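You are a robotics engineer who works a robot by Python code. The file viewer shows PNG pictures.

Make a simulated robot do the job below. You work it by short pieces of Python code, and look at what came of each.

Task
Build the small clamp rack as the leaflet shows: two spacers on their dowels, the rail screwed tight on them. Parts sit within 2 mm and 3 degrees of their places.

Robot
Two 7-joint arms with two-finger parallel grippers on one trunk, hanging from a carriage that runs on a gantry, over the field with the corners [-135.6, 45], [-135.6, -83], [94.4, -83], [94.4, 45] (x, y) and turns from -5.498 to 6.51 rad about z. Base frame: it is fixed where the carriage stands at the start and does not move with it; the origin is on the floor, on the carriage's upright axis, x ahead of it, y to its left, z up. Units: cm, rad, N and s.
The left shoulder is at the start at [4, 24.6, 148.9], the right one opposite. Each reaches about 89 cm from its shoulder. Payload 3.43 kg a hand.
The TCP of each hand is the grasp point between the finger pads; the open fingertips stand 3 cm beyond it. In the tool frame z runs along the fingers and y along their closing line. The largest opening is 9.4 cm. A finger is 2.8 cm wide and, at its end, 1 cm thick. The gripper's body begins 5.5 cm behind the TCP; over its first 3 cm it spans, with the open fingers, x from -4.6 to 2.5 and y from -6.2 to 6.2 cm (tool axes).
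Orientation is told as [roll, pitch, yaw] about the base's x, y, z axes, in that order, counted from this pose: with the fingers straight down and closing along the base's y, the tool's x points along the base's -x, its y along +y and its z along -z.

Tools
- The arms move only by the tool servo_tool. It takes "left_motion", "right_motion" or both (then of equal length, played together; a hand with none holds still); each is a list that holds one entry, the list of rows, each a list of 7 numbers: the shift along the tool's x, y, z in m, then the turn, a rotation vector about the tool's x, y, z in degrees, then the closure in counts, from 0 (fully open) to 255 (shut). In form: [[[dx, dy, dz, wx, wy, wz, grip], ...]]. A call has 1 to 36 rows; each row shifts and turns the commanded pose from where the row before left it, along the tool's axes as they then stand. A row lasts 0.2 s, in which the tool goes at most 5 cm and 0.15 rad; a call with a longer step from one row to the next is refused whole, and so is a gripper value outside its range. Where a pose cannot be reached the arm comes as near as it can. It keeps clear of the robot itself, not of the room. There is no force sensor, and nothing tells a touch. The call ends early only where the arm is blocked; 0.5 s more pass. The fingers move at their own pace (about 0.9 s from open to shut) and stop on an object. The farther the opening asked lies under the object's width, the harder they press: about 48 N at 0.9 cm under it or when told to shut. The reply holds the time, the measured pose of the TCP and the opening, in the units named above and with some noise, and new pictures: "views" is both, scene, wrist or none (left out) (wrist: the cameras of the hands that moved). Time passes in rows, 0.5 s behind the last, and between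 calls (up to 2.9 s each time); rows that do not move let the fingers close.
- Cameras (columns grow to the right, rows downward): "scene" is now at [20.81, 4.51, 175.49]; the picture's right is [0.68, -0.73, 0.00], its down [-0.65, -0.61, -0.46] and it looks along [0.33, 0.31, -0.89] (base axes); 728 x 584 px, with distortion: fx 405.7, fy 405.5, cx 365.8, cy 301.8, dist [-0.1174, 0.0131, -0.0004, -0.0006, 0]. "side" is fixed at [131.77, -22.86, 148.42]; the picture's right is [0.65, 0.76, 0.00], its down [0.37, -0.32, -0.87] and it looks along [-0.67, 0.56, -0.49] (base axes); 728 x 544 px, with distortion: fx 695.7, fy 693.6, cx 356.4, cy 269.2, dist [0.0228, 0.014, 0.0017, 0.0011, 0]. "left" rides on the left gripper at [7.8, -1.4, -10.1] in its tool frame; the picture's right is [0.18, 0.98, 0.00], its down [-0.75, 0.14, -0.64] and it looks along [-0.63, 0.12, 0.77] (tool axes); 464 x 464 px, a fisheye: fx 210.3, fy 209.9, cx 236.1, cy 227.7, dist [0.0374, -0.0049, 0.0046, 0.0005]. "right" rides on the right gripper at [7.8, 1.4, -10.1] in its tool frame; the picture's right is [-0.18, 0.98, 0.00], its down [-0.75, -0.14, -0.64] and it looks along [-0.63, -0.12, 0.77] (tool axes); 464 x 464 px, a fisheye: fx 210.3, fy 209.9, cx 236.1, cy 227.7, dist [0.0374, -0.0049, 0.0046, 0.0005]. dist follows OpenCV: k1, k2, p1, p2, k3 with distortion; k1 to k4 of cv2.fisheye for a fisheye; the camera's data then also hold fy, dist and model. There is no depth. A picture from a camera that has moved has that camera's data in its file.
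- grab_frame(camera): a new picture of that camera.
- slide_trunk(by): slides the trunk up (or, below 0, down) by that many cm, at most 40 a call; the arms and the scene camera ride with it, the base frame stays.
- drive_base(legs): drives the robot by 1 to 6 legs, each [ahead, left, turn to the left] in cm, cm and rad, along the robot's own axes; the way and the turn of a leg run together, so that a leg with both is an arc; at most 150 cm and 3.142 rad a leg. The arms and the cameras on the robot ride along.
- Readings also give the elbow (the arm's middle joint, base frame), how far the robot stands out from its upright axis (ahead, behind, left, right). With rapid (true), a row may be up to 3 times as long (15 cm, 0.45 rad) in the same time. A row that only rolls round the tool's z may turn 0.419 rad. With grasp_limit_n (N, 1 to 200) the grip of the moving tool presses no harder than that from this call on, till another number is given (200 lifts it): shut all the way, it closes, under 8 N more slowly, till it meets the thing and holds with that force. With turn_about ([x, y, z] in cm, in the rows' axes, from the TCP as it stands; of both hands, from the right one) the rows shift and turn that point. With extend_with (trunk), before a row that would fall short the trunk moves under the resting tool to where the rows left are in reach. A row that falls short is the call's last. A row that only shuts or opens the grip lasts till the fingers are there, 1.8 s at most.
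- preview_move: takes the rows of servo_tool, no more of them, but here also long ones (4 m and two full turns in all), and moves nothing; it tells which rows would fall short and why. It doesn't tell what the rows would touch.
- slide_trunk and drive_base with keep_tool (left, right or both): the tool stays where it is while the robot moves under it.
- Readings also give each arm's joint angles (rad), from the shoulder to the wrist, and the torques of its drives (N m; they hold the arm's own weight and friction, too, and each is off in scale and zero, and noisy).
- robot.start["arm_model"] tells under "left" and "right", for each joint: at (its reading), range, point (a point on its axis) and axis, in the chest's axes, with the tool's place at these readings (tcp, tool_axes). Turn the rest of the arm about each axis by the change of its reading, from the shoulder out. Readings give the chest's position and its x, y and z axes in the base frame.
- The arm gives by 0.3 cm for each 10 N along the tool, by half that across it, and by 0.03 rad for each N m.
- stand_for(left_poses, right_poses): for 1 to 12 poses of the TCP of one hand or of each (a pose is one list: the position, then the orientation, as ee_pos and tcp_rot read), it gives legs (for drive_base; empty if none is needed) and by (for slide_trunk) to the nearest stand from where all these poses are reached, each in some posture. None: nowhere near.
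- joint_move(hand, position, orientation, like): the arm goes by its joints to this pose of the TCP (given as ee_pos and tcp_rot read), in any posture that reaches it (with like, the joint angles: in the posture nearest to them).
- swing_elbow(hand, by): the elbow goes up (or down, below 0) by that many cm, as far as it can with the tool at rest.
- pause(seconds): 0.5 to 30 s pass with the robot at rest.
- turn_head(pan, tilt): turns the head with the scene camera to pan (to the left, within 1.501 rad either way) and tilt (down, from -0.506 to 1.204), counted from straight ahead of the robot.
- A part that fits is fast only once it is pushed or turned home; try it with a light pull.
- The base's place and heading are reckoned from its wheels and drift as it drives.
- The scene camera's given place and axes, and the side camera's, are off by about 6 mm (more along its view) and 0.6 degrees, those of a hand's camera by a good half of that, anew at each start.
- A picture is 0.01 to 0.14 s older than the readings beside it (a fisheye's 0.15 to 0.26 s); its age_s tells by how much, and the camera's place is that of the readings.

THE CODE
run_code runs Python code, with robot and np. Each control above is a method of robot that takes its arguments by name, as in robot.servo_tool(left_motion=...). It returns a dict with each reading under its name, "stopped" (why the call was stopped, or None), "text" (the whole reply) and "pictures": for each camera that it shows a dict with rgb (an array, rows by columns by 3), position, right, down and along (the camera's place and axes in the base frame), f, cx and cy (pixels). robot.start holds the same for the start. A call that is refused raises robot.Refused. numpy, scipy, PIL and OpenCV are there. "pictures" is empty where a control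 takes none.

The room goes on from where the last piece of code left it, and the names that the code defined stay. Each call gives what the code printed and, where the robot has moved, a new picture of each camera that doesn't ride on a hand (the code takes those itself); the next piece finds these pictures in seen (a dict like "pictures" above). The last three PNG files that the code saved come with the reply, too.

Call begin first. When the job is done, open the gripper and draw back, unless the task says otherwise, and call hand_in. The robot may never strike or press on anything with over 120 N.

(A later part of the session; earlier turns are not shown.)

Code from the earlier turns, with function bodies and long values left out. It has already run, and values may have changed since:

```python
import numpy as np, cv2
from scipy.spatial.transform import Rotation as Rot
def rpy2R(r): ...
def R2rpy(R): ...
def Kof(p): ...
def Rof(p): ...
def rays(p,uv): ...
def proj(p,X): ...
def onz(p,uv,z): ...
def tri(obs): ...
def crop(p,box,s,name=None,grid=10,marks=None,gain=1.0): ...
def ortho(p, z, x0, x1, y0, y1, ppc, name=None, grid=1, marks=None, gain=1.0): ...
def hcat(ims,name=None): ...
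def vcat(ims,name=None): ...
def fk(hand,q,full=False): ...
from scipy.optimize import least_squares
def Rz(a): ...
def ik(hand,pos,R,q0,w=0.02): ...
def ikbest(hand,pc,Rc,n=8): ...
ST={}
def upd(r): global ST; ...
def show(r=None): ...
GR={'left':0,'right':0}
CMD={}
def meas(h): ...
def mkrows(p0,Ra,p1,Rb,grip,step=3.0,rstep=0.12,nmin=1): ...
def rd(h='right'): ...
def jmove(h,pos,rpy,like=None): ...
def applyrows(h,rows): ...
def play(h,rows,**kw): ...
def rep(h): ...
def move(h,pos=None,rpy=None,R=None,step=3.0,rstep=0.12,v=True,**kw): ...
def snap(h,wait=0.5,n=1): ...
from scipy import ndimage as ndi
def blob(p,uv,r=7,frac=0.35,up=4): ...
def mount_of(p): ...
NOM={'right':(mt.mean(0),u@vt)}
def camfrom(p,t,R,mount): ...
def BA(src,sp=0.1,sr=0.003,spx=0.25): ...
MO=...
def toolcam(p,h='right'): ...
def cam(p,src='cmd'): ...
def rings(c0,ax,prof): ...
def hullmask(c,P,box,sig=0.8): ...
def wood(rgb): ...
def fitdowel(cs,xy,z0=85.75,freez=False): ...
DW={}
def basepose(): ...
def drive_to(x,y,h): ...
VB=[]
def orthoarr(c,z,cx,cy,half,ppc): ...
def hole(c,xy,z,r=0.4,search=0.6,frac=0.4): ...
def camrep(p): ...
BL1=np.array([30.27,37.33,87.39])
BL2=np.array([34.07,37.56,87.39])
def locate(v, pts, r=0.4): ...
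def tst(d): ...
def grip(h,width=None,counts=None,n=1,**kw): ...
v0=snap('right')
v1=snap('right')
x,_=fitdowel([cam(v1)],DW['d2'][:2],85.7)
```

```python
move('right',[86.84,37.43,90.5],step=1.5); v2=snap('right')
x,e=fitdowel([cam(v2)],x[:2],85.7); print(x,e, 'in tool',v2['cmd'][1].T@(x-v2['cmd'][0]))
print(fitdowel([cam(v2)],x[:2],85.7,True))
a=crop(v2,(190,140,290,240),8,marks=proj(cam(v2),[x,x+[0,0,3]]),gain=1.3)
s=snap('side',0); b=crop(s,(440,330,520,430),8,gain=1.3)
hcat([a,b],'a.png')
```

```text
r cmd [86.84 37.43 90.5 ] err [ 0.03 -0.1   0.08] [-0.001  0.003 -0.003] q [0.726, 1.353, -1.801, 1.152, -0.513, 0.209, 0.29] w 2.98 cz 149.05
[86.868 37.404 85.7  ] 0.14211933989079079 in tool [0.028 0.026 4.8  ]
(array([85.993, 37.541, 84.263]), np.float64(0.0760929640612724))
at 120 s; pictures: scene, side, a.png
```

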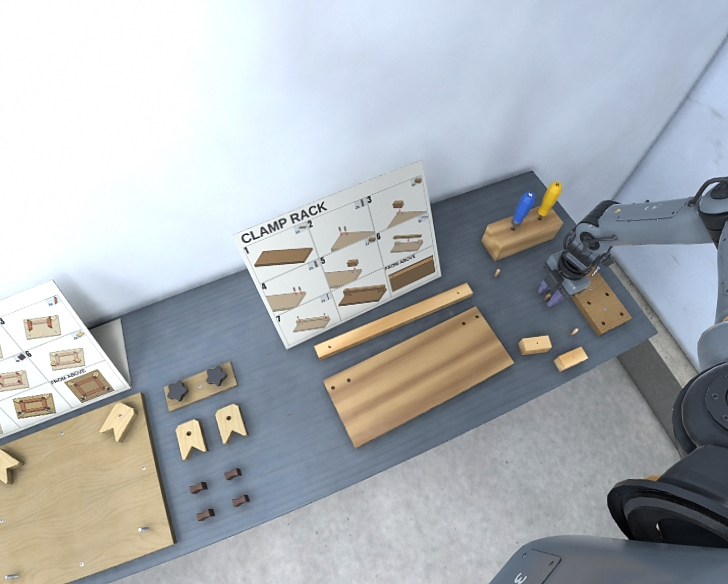

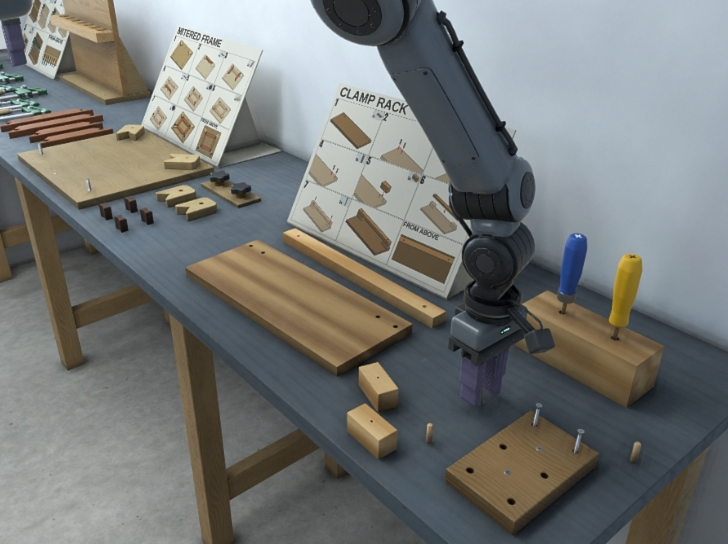

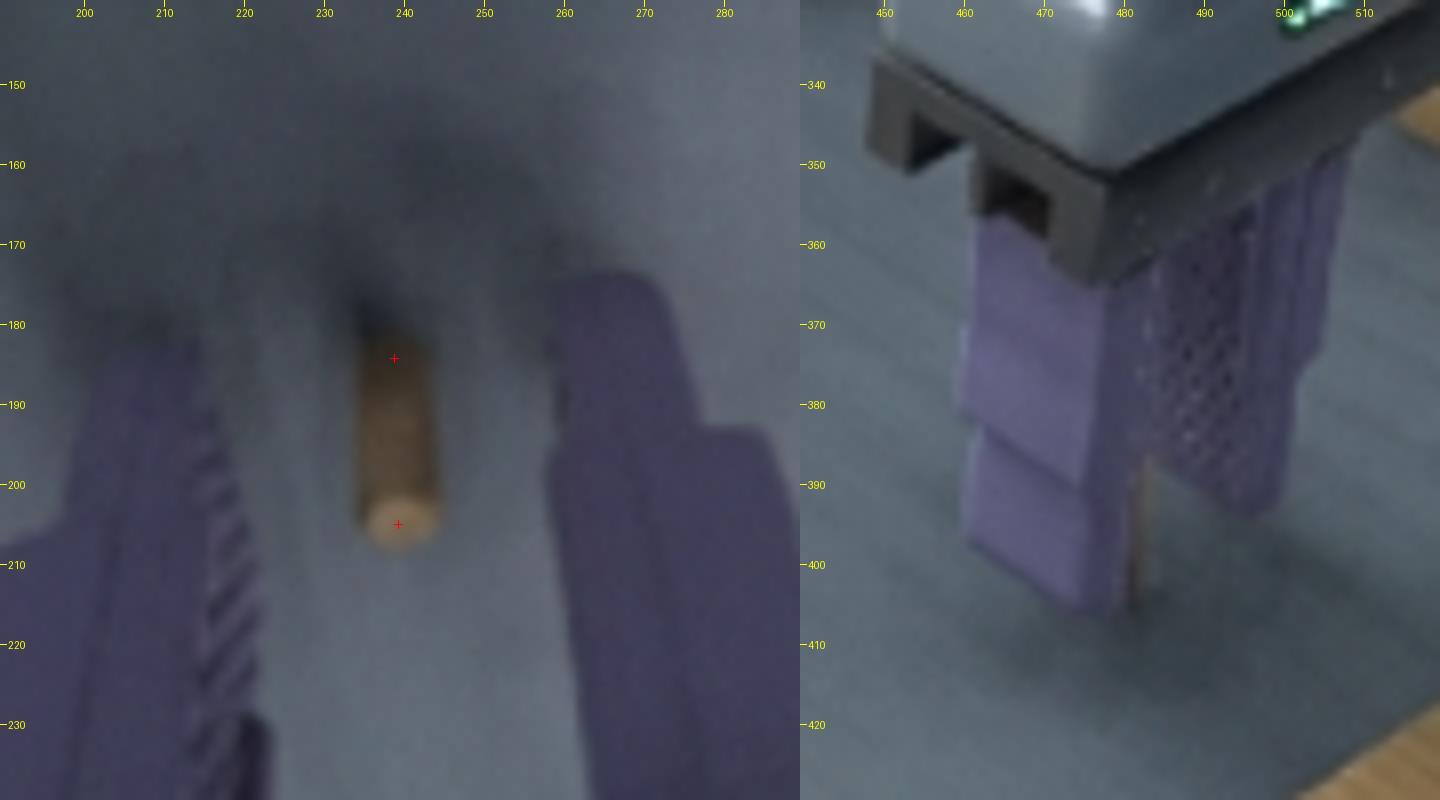

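```python
tc=toolcam(v2)
print(onz(tc,[(213.8,181.8),(257.7,174.4)],3.0), onz(tc,[(239.6,204.7)],1.8))
grip('right',1.6)
grip('right',counts=255,grasp_limit_n=15)
v3=snap('right')
grip('right',counts=255,n=3,grasp_limit_n=200)
move('right',CMD['right'][0]+[0,0,5],step=1.5); v4=snap('right')
hcat([crop(v,(210,160,270,230),10,marks=proj(tc,[(0,0,4.8),(0,0,1.8)]),gain=1.5) for v in (v2,v3,v4)],'a.png')
```

```text
[[ 1.52  -1.516  3.   ]
 [ 1.527  1.591  3.   ]] [[0.055 0.046 1.8  ]]
right grip 212 -> 1.6
right grip 255 -> 0.65
right grip 255 -> 0.65
r cmd [86.84 37.43 95.5 ] err [-0.09 -0.25  0.12] [-0.001  0.003 -0.003] q [0.796, 1.492, -1.747, 1.318, -0.628, 0.155, 0.253] w 0.65 cz 149.04
at 125 s; pictures: scene, side, a.png
```

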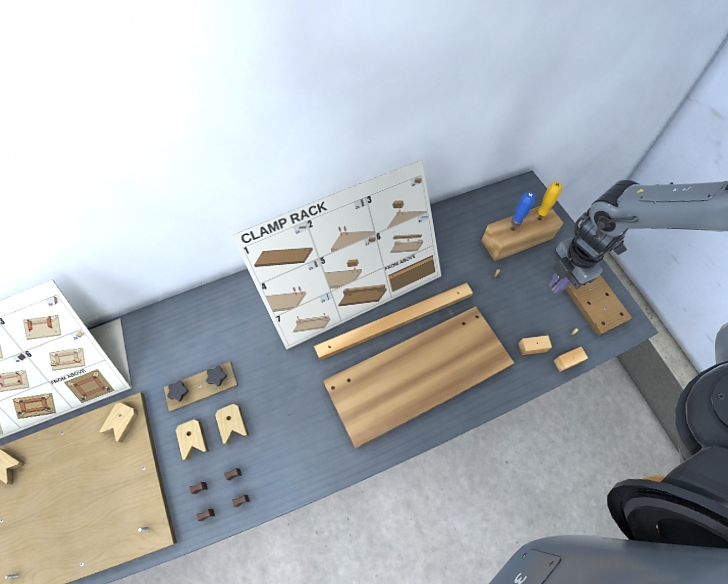

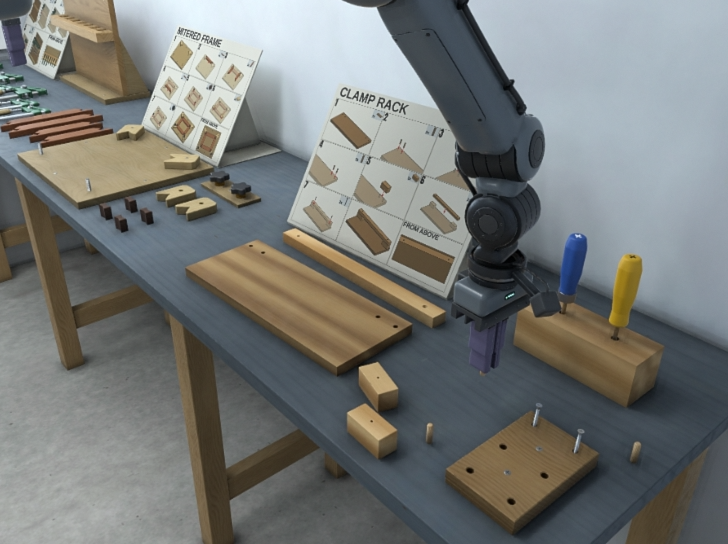

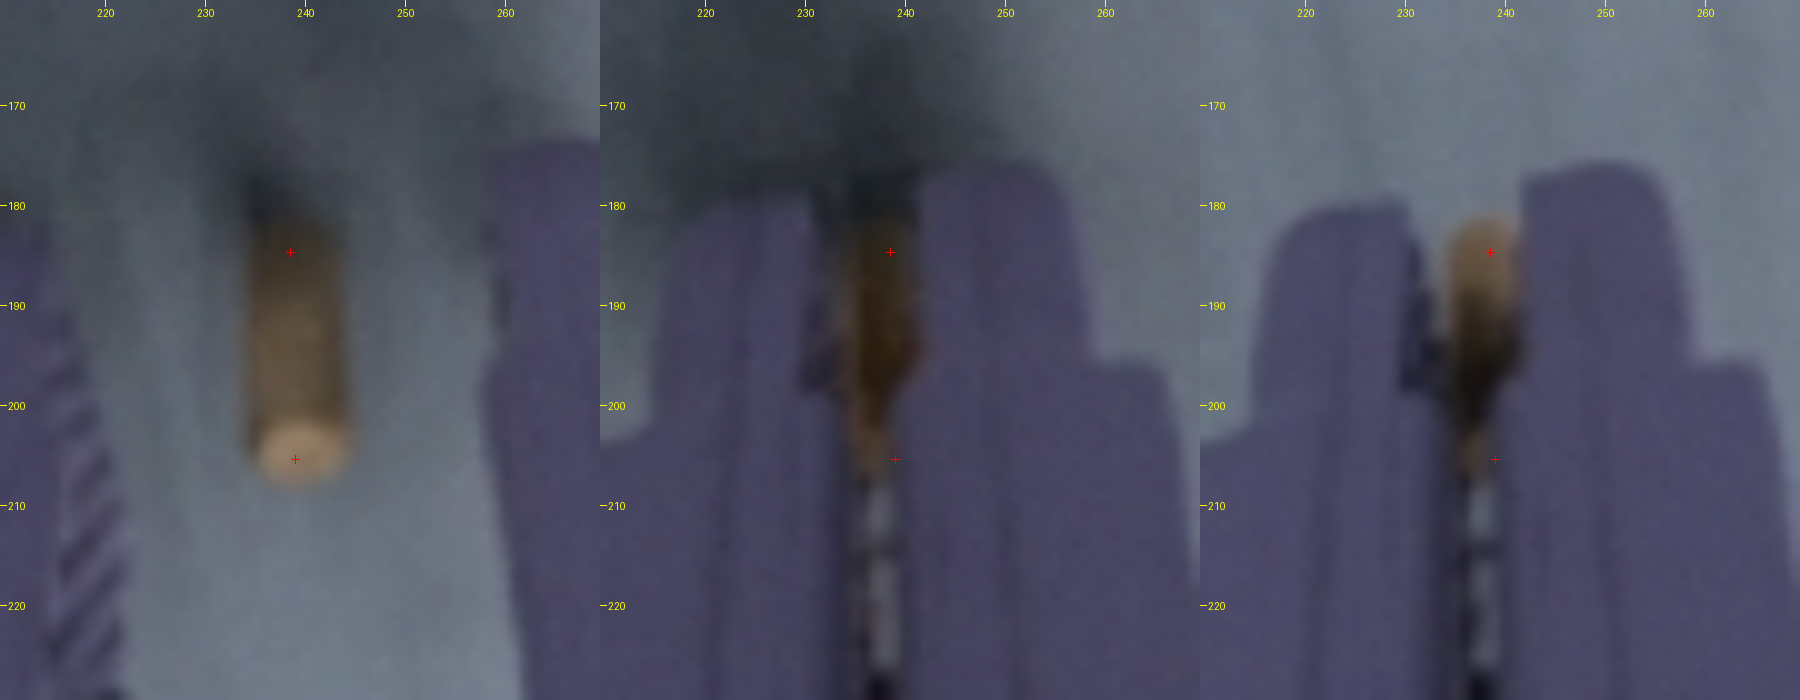

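```python
BL2=BL1+[3.80,0.23,0]
YB=np.arctan2(0.23,3.8)
def truetip(v,tip,refs,r=0.4):
    e=locate(v,refs,r); t,R=v['cmd']; return t+e[:3]+Rot.from_rotvec(e[3:]).as_matrix()@R@np.asarray(tip),e
def align(h,tip,target,refs,tol=0.035,n=6,r=0.4,gain=0.8):
    for i in range(n):
        v=snap(h); T,e=truetip(v,tip,refs,r); d=np.asarray(target)-T
        print('  tip',T,'off',-d,'e',e[:3])
        if np.hypot(*d[:2])<tol: break
        if i<n-1: move(h,CMD[h][0]+np.r_[d[:2]*gain,0],v=False)
    return v,T
tip=np.array([0.03,0.03,4.8])
move('right',[84,37,99],v=False)
move('right',[BL1[0],BL1[1],99],[0,0,np.pi+YB])
move('right',[BL1[0],BL1[1],94.5],step=1.5)
v,T=align('right',tip,BL1,[BL1,BL2],tol=0.06)
a=crop(v,(210,110,270,210),8,marks=proj(tc,[tip]),gain=1.3)
move('right',CMD['right'][0]+[0,0,87.39+0.45-T[2]],step=1.0)
v,T=align('right',tip,BL1,[BL2])
hcat([a,crop(v,(210,110,270,210),8,marks=proj(tc,[tip]),gain=1.3)],'a.png')
```

```text
r cmd [30.27 37.33 99.  ] err [-0.14  0.23  0.1 ] [ 0.002 -0.001 -0.004] q [1.059, 0.52, -1.581, 1.56, -1.285, -0.436, 1.267] w 0.65 cz 149.02
r cmd [30.27 37.33 94.5 ] err [-0.05  0.14  0.11] [ 0.002  0.    -0.004] q [1.012, 0.482, -1.637, 1.447, -1.164, -0.445, 1.175] w 0.65 cz 149.04
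  tip [30.184 37.42  89.76 ] off [-0.086  0.09   2.37 ] e [-0.117  0.118  0.06 ]
  tip [30.289 37.368 89.775] off [0.019 0.038 2.385] e [-0.081  0.138  0.075]
r cmd [30.339 37.258 92.565] err [ 0.061 -0.038 -0.175] [ 0.002  0.    -0.004] q [0.983, 0.469, -1.651, 1.396, -1.115, -0.449, 1.131] w 0.65 cz 149.03
  tip [30.377 37.283 87.765] off [ 0.107 -0.047  0.375] e [0.007 0.053 0.001]
  tip [30.281 37.331 87.766] off [0.011 0.001 0.376] e [-0.003  0.063  0.002]
at 135 s; pictures: scene, side, a.png
```

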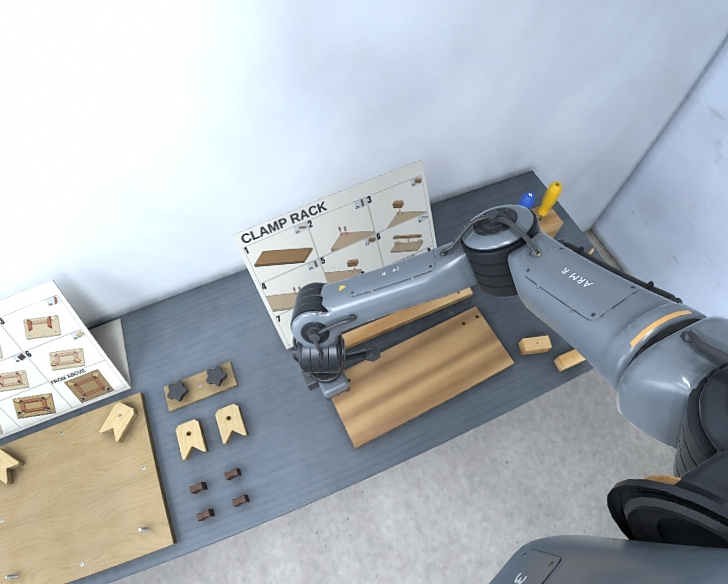

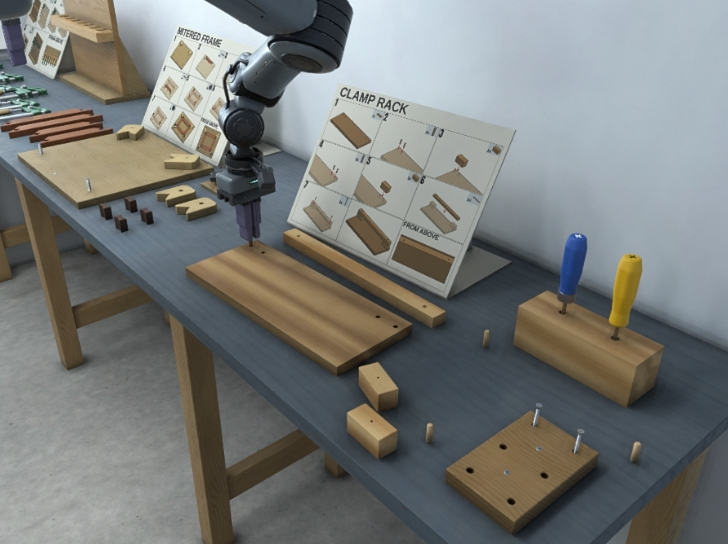

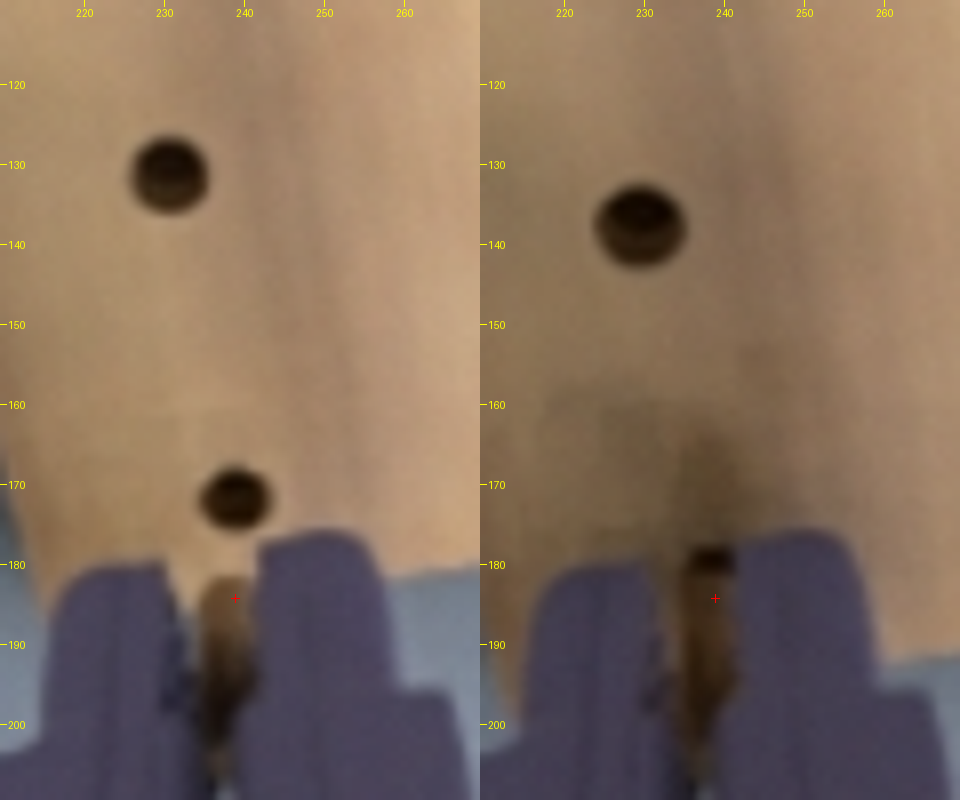

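```python
def jac(h):
    q=np.array(ST[h+'_joint angles']); t,R,P,A=fk(h,q,True); C=np.array(ST['chest axes']).T
    return np.vstack([C@np.cross(A,t-P).T/100,C@A.T])
def tq(h): return np.array(ST[h+'_joint torques'])
def wrench(h,t0):
    J=jac(h); dt=tq(h)-t0; Wt=1/np.array([0.7,0.7,0.4,0.4,0.15,0.1,0.08])
    A=np.vstack([J.T*Wt[:,None],np.diag([1/100]*3+[1/1.0]*3)])
    return np.linalg.lstsq(A,np.r_[dt*Wt,np.zeros(6)],rcond=None)[0]   # what the hand exerts
def stepdown(h,dz,t0,tip=None,refs=None,r=0.4):
    move(h,CMD[h][0]+[0,0,-dz],v=False); v=snap(h); w=wrench(h,t0)
    s='cmdz %.2f meas err %s F %s w %.2f'%(CMD[h][0][2],v['meas'][0]-CMD[h][0],np.round(w,1),v['w'])
    if refs is not None: s+=' tip '+str(truetip(v,tip,refs,r)[0])
    print(s); return v,w
t0=tq('right'); ims=[]
for i in range(6):
    v,w=stepdown('right',0.25,t0,tip,[BL2]); ims.append(crop(v,(215,130,265,215),6,gain=1.5))
    if w[2]<-12: break
hcat(ims,'a.png')
```

```text
cmdz 92.31 meas err [ 0.017 -0.136 -0.025] F [ 0.3 -0.3  0.3  0.1  0.1  0. ] w 0.65 tip [30.245 37.259 87.518]
cmdz 92.06 meas err [-0.043 -0.046  0.075] F [-2.9  0.8 -1.4 -0.2 -0.6 -0. ] w 0.65 tip [30.264 37.277 87.267]
cmdz 91.81 meas err [ 0.117  0.044 -0.005] F [-2.2  0.4 -4.1 -0.1 -0.2 -0. ] w 0.65 tip [30.298 37.335 87.015]
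cmdz 91.56 meas err [0.077 0.094 0.235] F [-3.8  0.2 -7.3 -0.  -0.2 -0. ] w 0.68 tip [30.266 37.351 86.768]
cmdz 91.31 meas err [0.027 0.014 0.245] F [ -5.1   2.4 -11.3  -0.2  -0.5   0. ] w 0.67 tip [30.292 37.353 86.516]
cmdz 91.06 meas err [-0.103  0.084  0.335] F [-3.8  1.9 -9.9 -0.1 -0.1  0.1] w 0.67 tip [30.274 37.345 86.268]
at 141 s; pictures: scene, side, a.png
```

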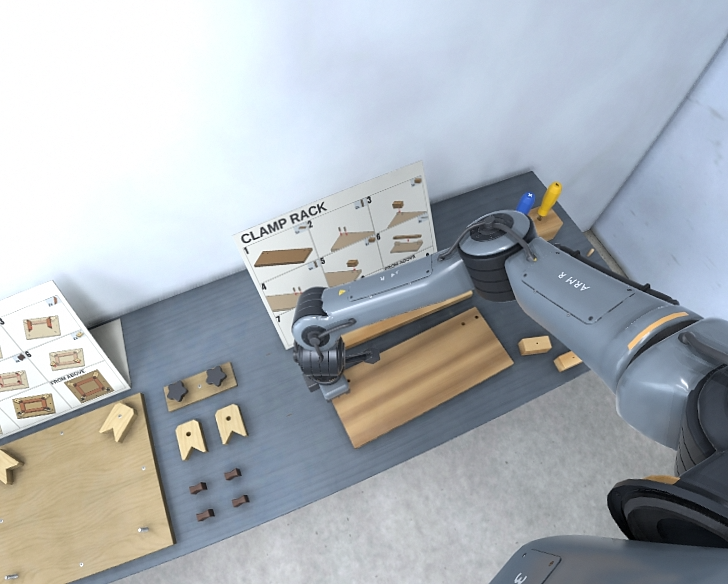

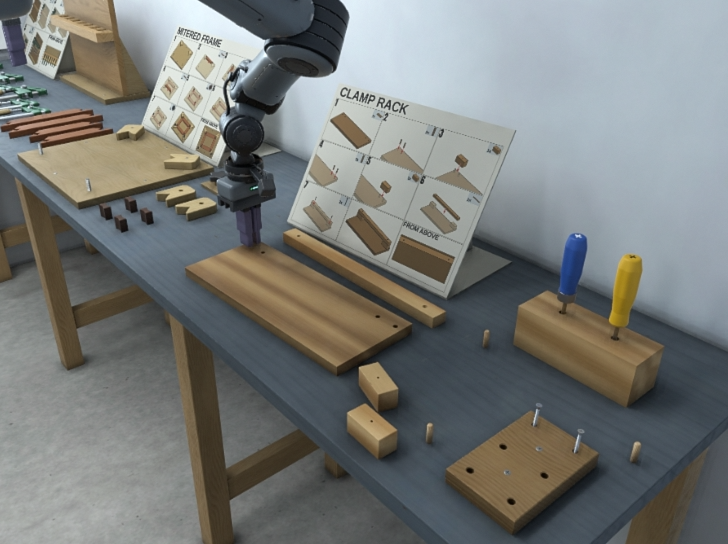

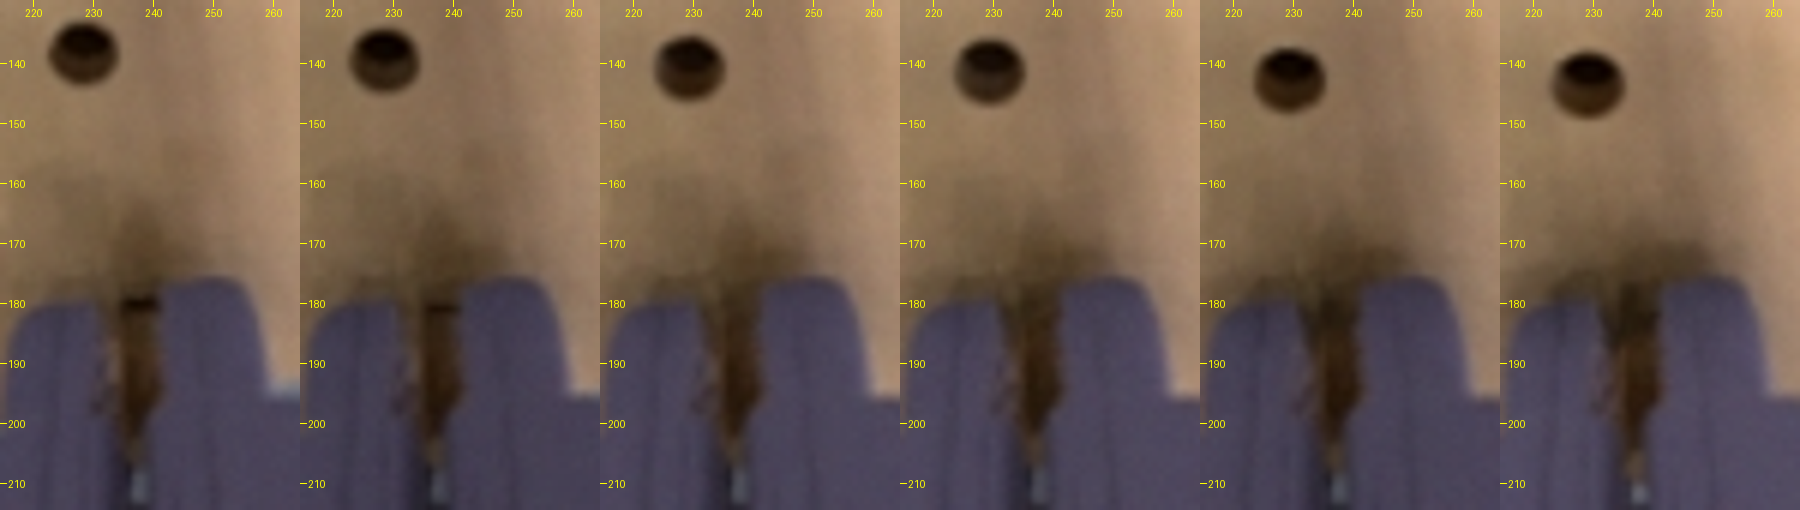

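```python
ims=[]
for i in range(4):
    v,w=stepdown('right',0.25,t0,tip,[BL2]); ims.append(crop(v,(215,130,265,230),7,gain=1.8))
    if w[2]<-30: break
hcat(ims,'a.png')
```

```text
cmdz 90.81 meas err [ 0.037 -0.016  0.275] F [ -3.1   1.3 -12.2  -0.1  -0.2  -0. ] w 0.68 tip [30.357 37.358 86.009]
cmdz 90.56 meas err [0.027 0.054 0.325] F [ -3.5   3.3 -13.2  -0.2  -0.4   0. ] w 0.66 tip [30.298 37.358 85.765]
cmdz 90.31 meas err [-0.023 -0.056  0.555] F [ -3.9   3.5 -14.3  -0.1  -0.5  -0. ] w 0.64 tip [30.244 37.36  85.522]
cmdz 90.06 meas err [-0.023 -0.066  0.805] F [ -3.8   2.7 -19.3  -0.1  -0.3   0. ] w 0.64 tip [30.166 37.376 85.281]
at 144 s; pictures: scene, side, a.png
```

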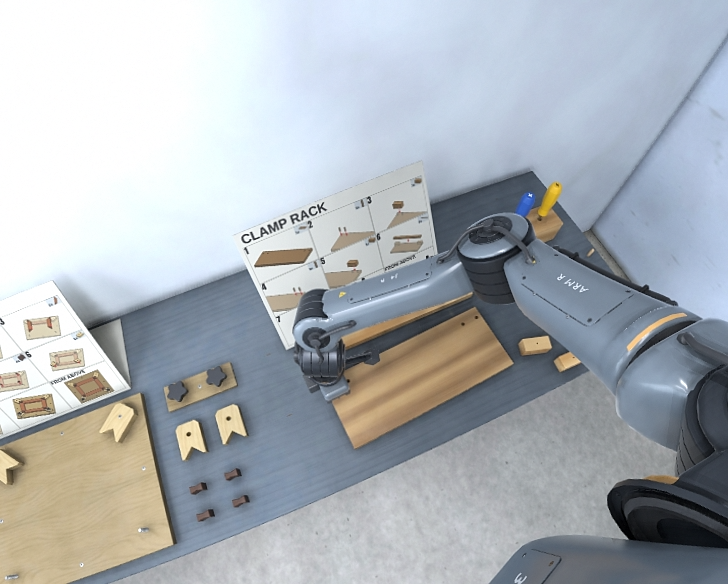

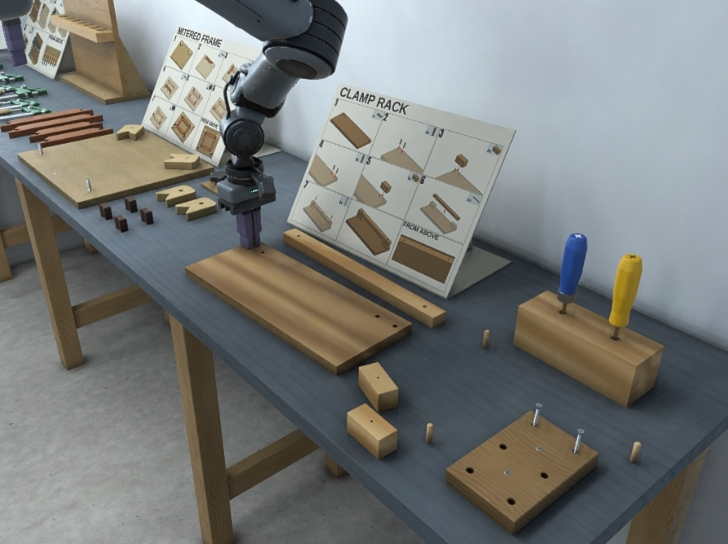

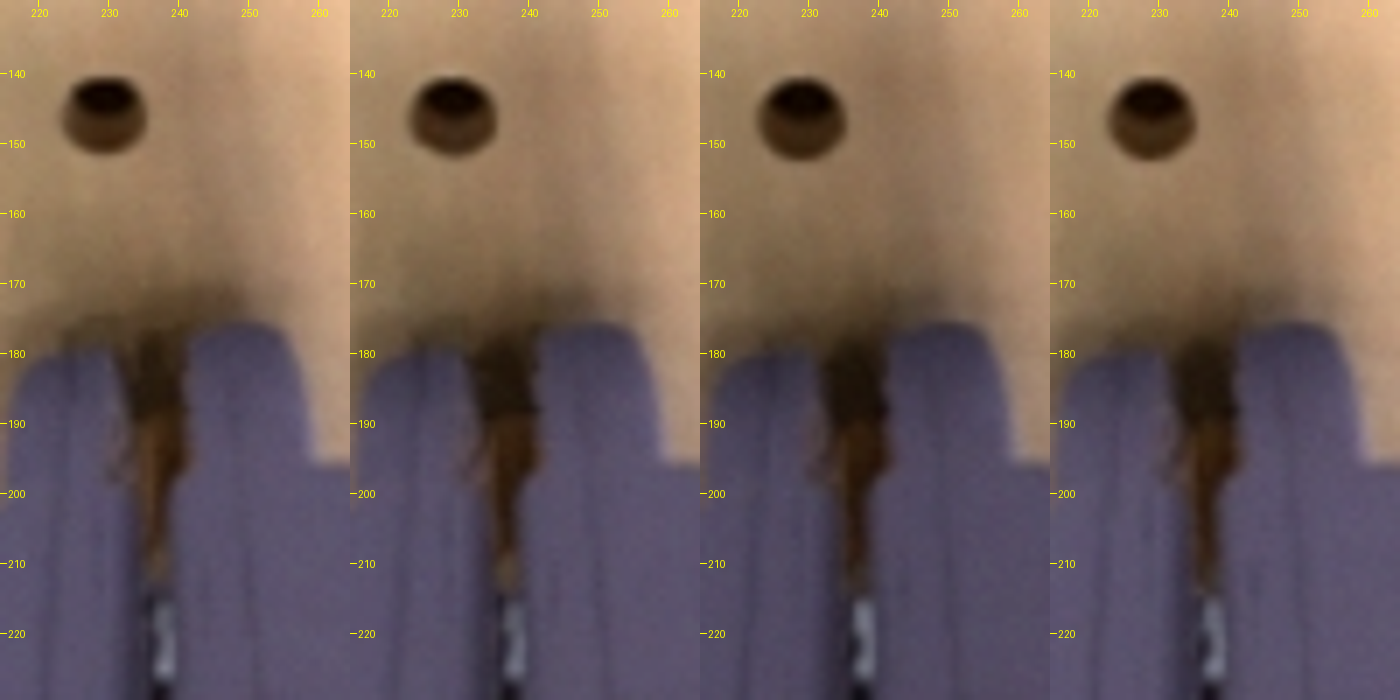

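```python
move('right',[CMD['right'][0][0],CMD['right'][0][1],90.85])
grip('right',3.0,grasp_limit_n=200); va=snap('right')
move('right',CMD['right'][0]+[0,0,3.0]); vb=snap('right')
def corrected(v,refs,r=0.4):
    e=locate(v,refs,r); t,R=v['cmd']; return camfrom(v,t+e[:3],Rot.from_rotvec(e[3:]).as_matrix()@R,MO[v['hand']])
ims=[]
for v in(va,vb):
    c=corrected(v,[BL2]); ims.append(crop(v,(205,130,275,230),8,gain=1.4,marks=proj(c,[BL1+[0,0,h] for h in(0,1,1.5,2,2.5,3)])))
hcat(ims,'a.png')
```

```text
r cmd [30.253 37.296 90.85 ] err [-0.073 -0.006 -0.04 ] [ 0.     0.    -0.002] q [0.958, 0.445, -1.658, 1.34, -1.075, -0.447, 1.091] w 0.64 cz 148.78
right grip 174 -> 2.96
r cmd [30.253 37.296 93.85 ] err [-0.043 -0.056 -0.08 ] [ 0.002  0.    -0.002] q [0.991, 0.478, -1.627, 1.429, -1.154, -0.456, 1.152] w 2.96 cz 148.82
at 147 s; pictures: scene, side, a.png
```

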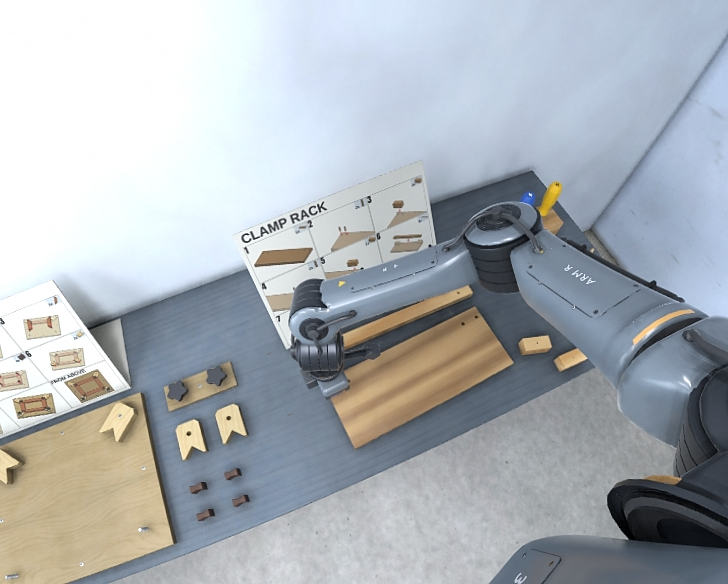

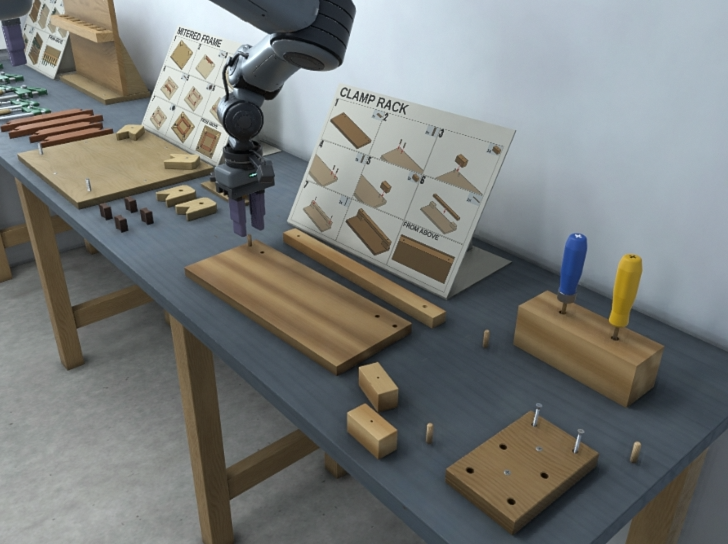

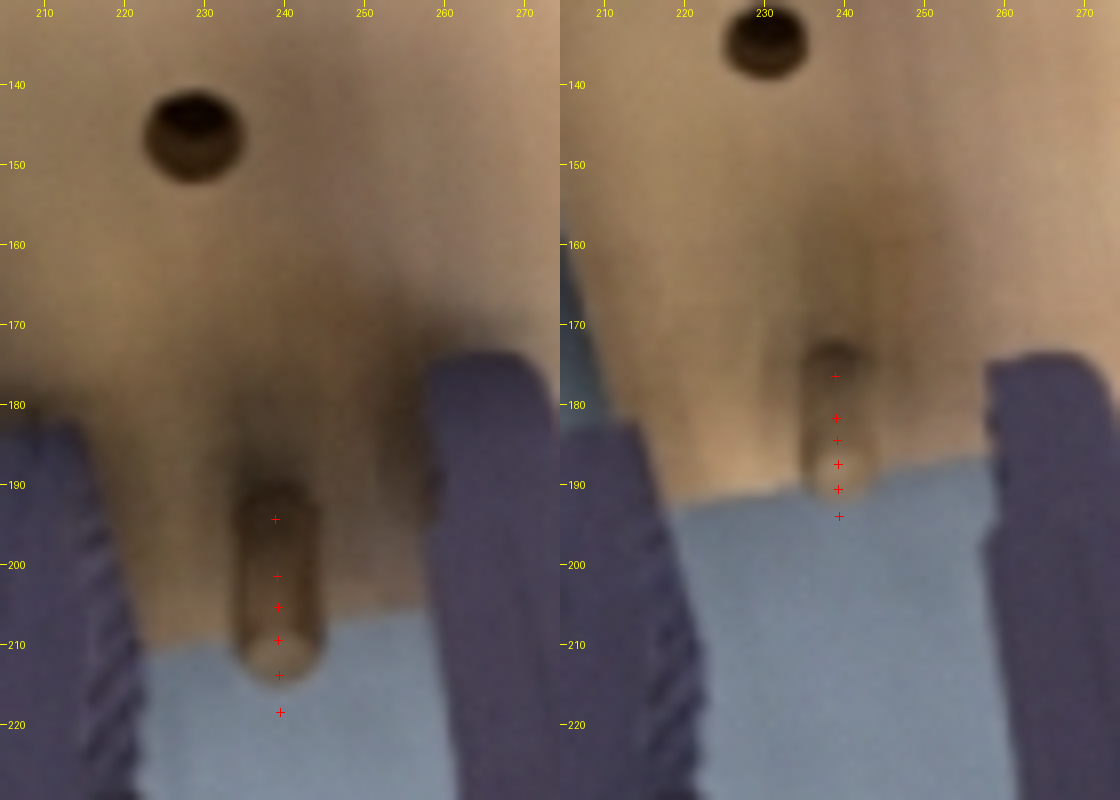

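```python
grip('right',counts=255)
move('right',[BL1[0],BL1[1],93.1]); t0=tq('right')
for i in range(9):
    v,w=stepdown('right',0.3,t0)
    print('    true z',v['meas'][0][2],camrep(v)[0][2], 'hole px',blob(v,proj(cam(v,'meas'),BL2)[0],r=10)[0])
    if w[2]<-38: break
```

```text
right grip 255 -> 0.01
r cmd [30.27 37.33 93.1 ] err [-0.08  0.11  0.  ] [ 0.     0.    -0.002] q [0.983, 0.469, -1.63, 1.405, -1.136, -0.454, 1.134] w 0.01 cz 148.82
cmdz 92.80 meas err [-0.11  0.06  0.27] F [-2.5  4.3 -8.  -0.5 -0.5  0. ] w 0.01
    true z 93.07 93.00064594137459 hole px [230.599 136.819]
cmdz 92.50 meas err [-0.19  0.02  0.59] F [ -2.5   4.6 -13.1  -0.4  -0.4   0. ] w 0.01
    true z 93.09 93.07152789963867 hole px [231.602 136.783]
cmdz 92.20 meas err [-0.16  0.06  0.54] F [ -2.5   5.4 -18.1  -0.3  -0.3   0. ] w 0.01
    true z 92.74 92.79105935573433 hole px [231.537 137.624]
cmdz 91.90 meas err [-0.07  0.07  0.78] F [ -3.7   6.5 -21.6  -0.3  -0.4   0. ] w 0.01
    true z 92.68 92.74508289719678 hole px [231.501 138.036]
cmdz 91.60 meas err [-0.31  0.2   0.93] F [ -2.6   6.1 -25.8  -0.3  -0.5   0. ] w 0.01
    true z 92.53 92.44646119709097 hole px [232.143 136.21 ]
cmdz 91.30 meas err [-0.31  0.21  1.23] F [ -3.4   7.6 -31.3  -0.3  -0.5   0. ] w 0.01
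    true z 92.53 92.44045071493154 hole px [232.148 136.207]
cmdz 91.00 meas err [-0.31  0.23  1.52] F [ -6.8  10.2 -40.7  -0.3  -0.4   0.1] w 0.01
    true z 92.52 92.5612075435539 hole px [232.173 136.225]
at 155 s; pictures: scene, side
```

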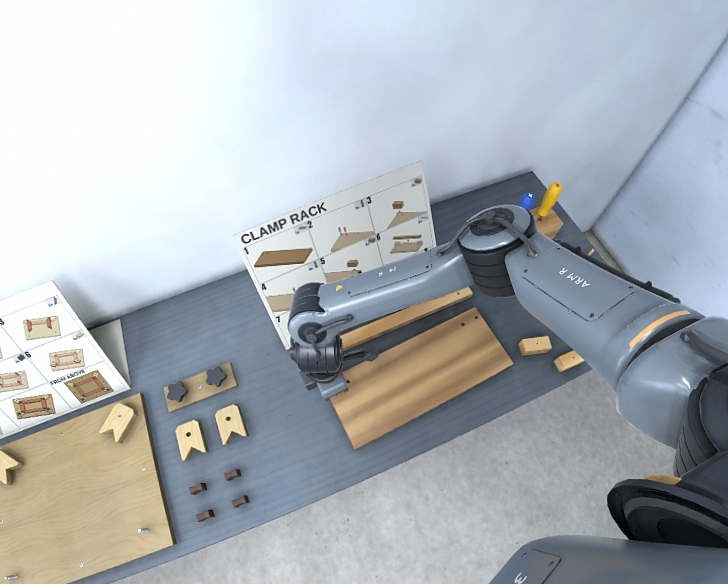

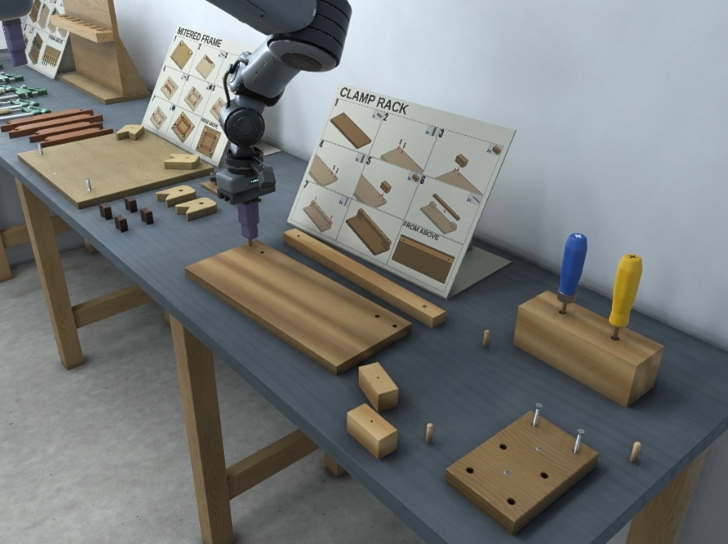

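```python
FT=3.45
move('right',[BL1[0],BL1[1],93.85],step=1.5); grip('right',3.0); vb=snap('right')
c=corrected(vb,[BL2]); a=crop(vb,(205,130,275,230),8,gain=1.4,marks=proj(c,[BL1+[0,0,h] for h in(0,1,1.5,2,2.5,3)]))
print(hole(cam(vb),BL2,87.39))
move('right',[32,36,99],v=False)
move('right',[87.6,26.9,99],[0,0,np.pi]); move('right',[87.6,26.9,94.5],step=1.5); v1=snap('right')
x,e=fitdowel([cam(v1)],DW['d3'][:2],85.7); print(x,e)
b=crop(v1,(190,130,290,230),8,marks=proj(cam(v1),[x,x+[0,0,3]]),gain=1.3)
hcat([a,b],'a.png')
```

```text
r cmd [30.27 37.33 93.85] err [-0.09  0.02  0.14] [ 0.001  0.001 -0.001] q [1.005, 0.478, -1.639, 1.433, -1.154, -0.445, 1.162] w 0.01 cz 148.94
right grip 174 -> 3.01
[34.072 37.349  0.802]
r cmd [87.6 26.9 99. ] err [-0.18 -0.1   0.05] [ 0.001  0.002 -0.   ] q [0.688, 1.766, -1.799, 1.676, -0.459, 0.058, 0.267] w 3.01 cz 148.65
r cmd [87.6 26.9 94.5] err [ 0.01  0.04 -0.17] [ 0.001 -0.    -0.   ] q [0.644, 1.635, -1.857, 1.555, -0.358, 0.065, 0.302] w 3.01 cz 148.65
[87.588 26.788 85.7  ] 0.08838556551342636
at 165 s; pictures: scene, side, a.png
```

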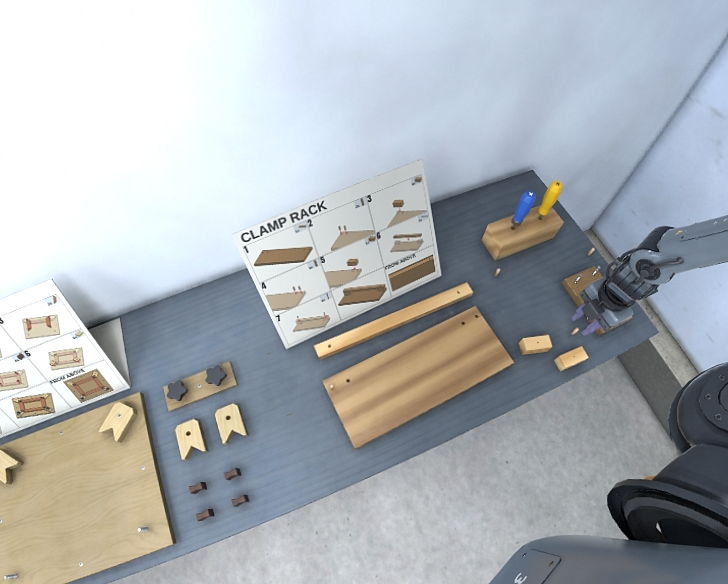

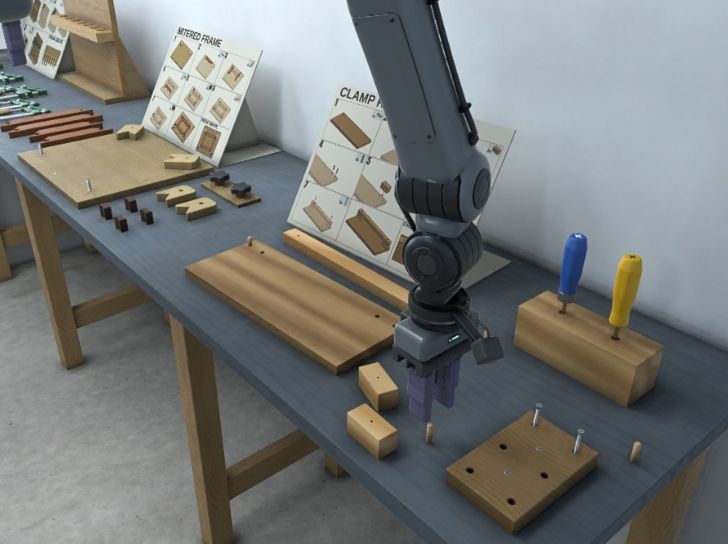

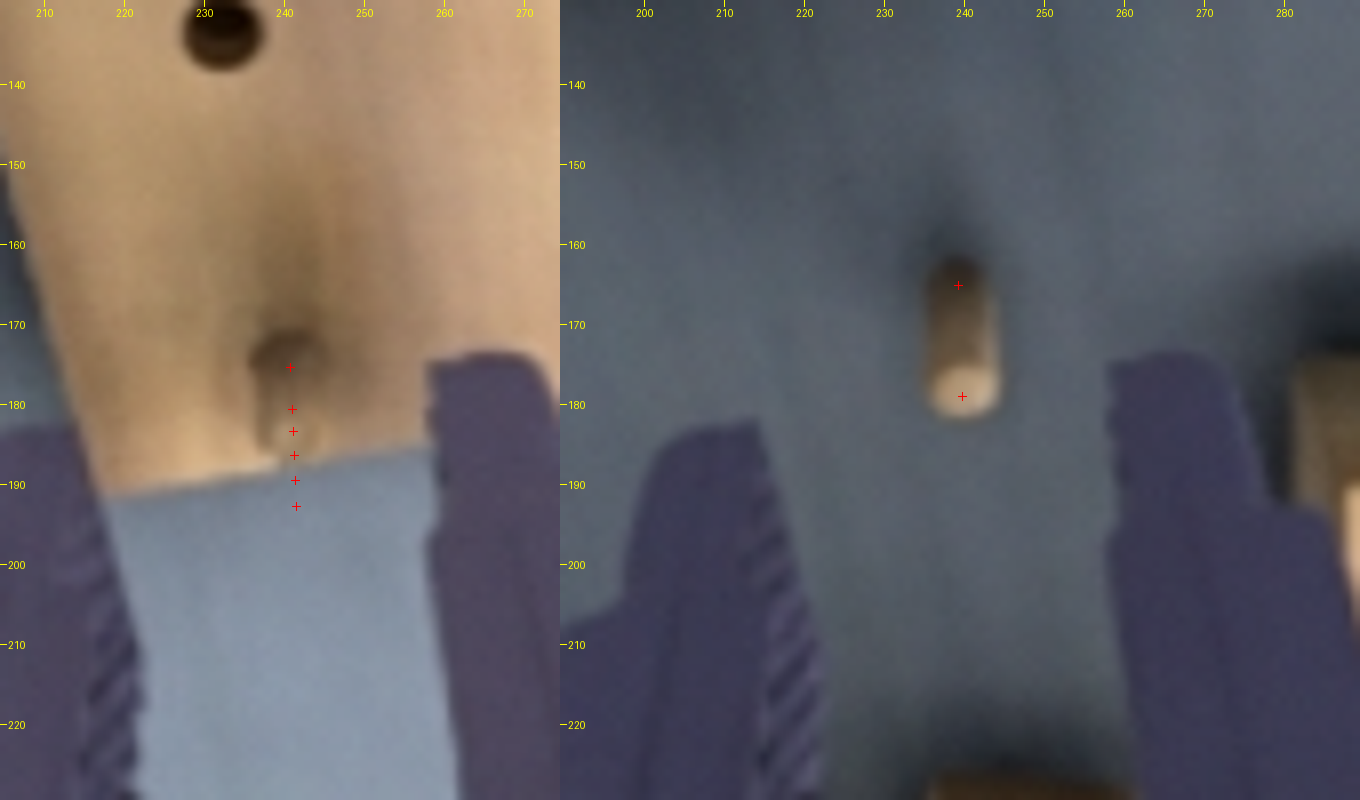

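```python
def pick_dowel(x,zt=90.9):
    h='right'; R=CMD[h][1]
    move(h,[x[0]-0.0,x[1],zt],step=1.5); v2=snap(h)
    for i in range(3):
        x,e=fitdowel([cam(v2)],x[:2],85.7); it=R.T@(x-CMD[h][0]); print('dowel',x,'in tool',it)
        if abs(it[1]-0.035)<0.06: break
        move(h,CMD[h][0]+R@np.array([it[0],it[1]-0.035,0]),v=False); v2=snap(h)
    grip(h,1.5); grip(h,counts=255,grasp_limit_n=200); v3=snap(h)
    move(h,CMD[h][0]+[0,0,5],step=1.5); v4=snap(h)
    tip=np.array([it[0],0.035,it[2]])
    hcat([crop(v,(210,160,270,230),10,marks=proj(tc,[tip,tip-[0,0,3]]),gain=1.5) for v in (v2,v3,v4)],'a.png')
    return tip
tip=pick_dowel(x); print(tip)
```

```text
r cmd [87.588 26.788 90.9  ] err [-0.128 -0.148 -0.03 ] [ 0.001 -0.    -0.   ] q [0.597, 1.531, -1.888, 1.454, -0.278, 0.079, 0.335] w 3.01 cz 148.65
dowel [87.695 26.835 85.7  ] in tool [ 0.107 -0.047  5.2  ]
dowel [87.675 26.851 85.7  ] in tool [-0.02   0.019  5.2  ]
right grip 214 -> 1.51
right grip 255 -> 0.63
r cmd [87.695 26.87  95.9  ] err [-0.005 -0.06   0.04 ] [ 0.  0. -0.] q [0.634, 1.679, -1.819, 1.595, -0.386, 0.065, 0.29] w 0.63 cz 148.64
[-0.02   0.035  5.2  ]
at 171 s; pictures: scene, side, a.png
```

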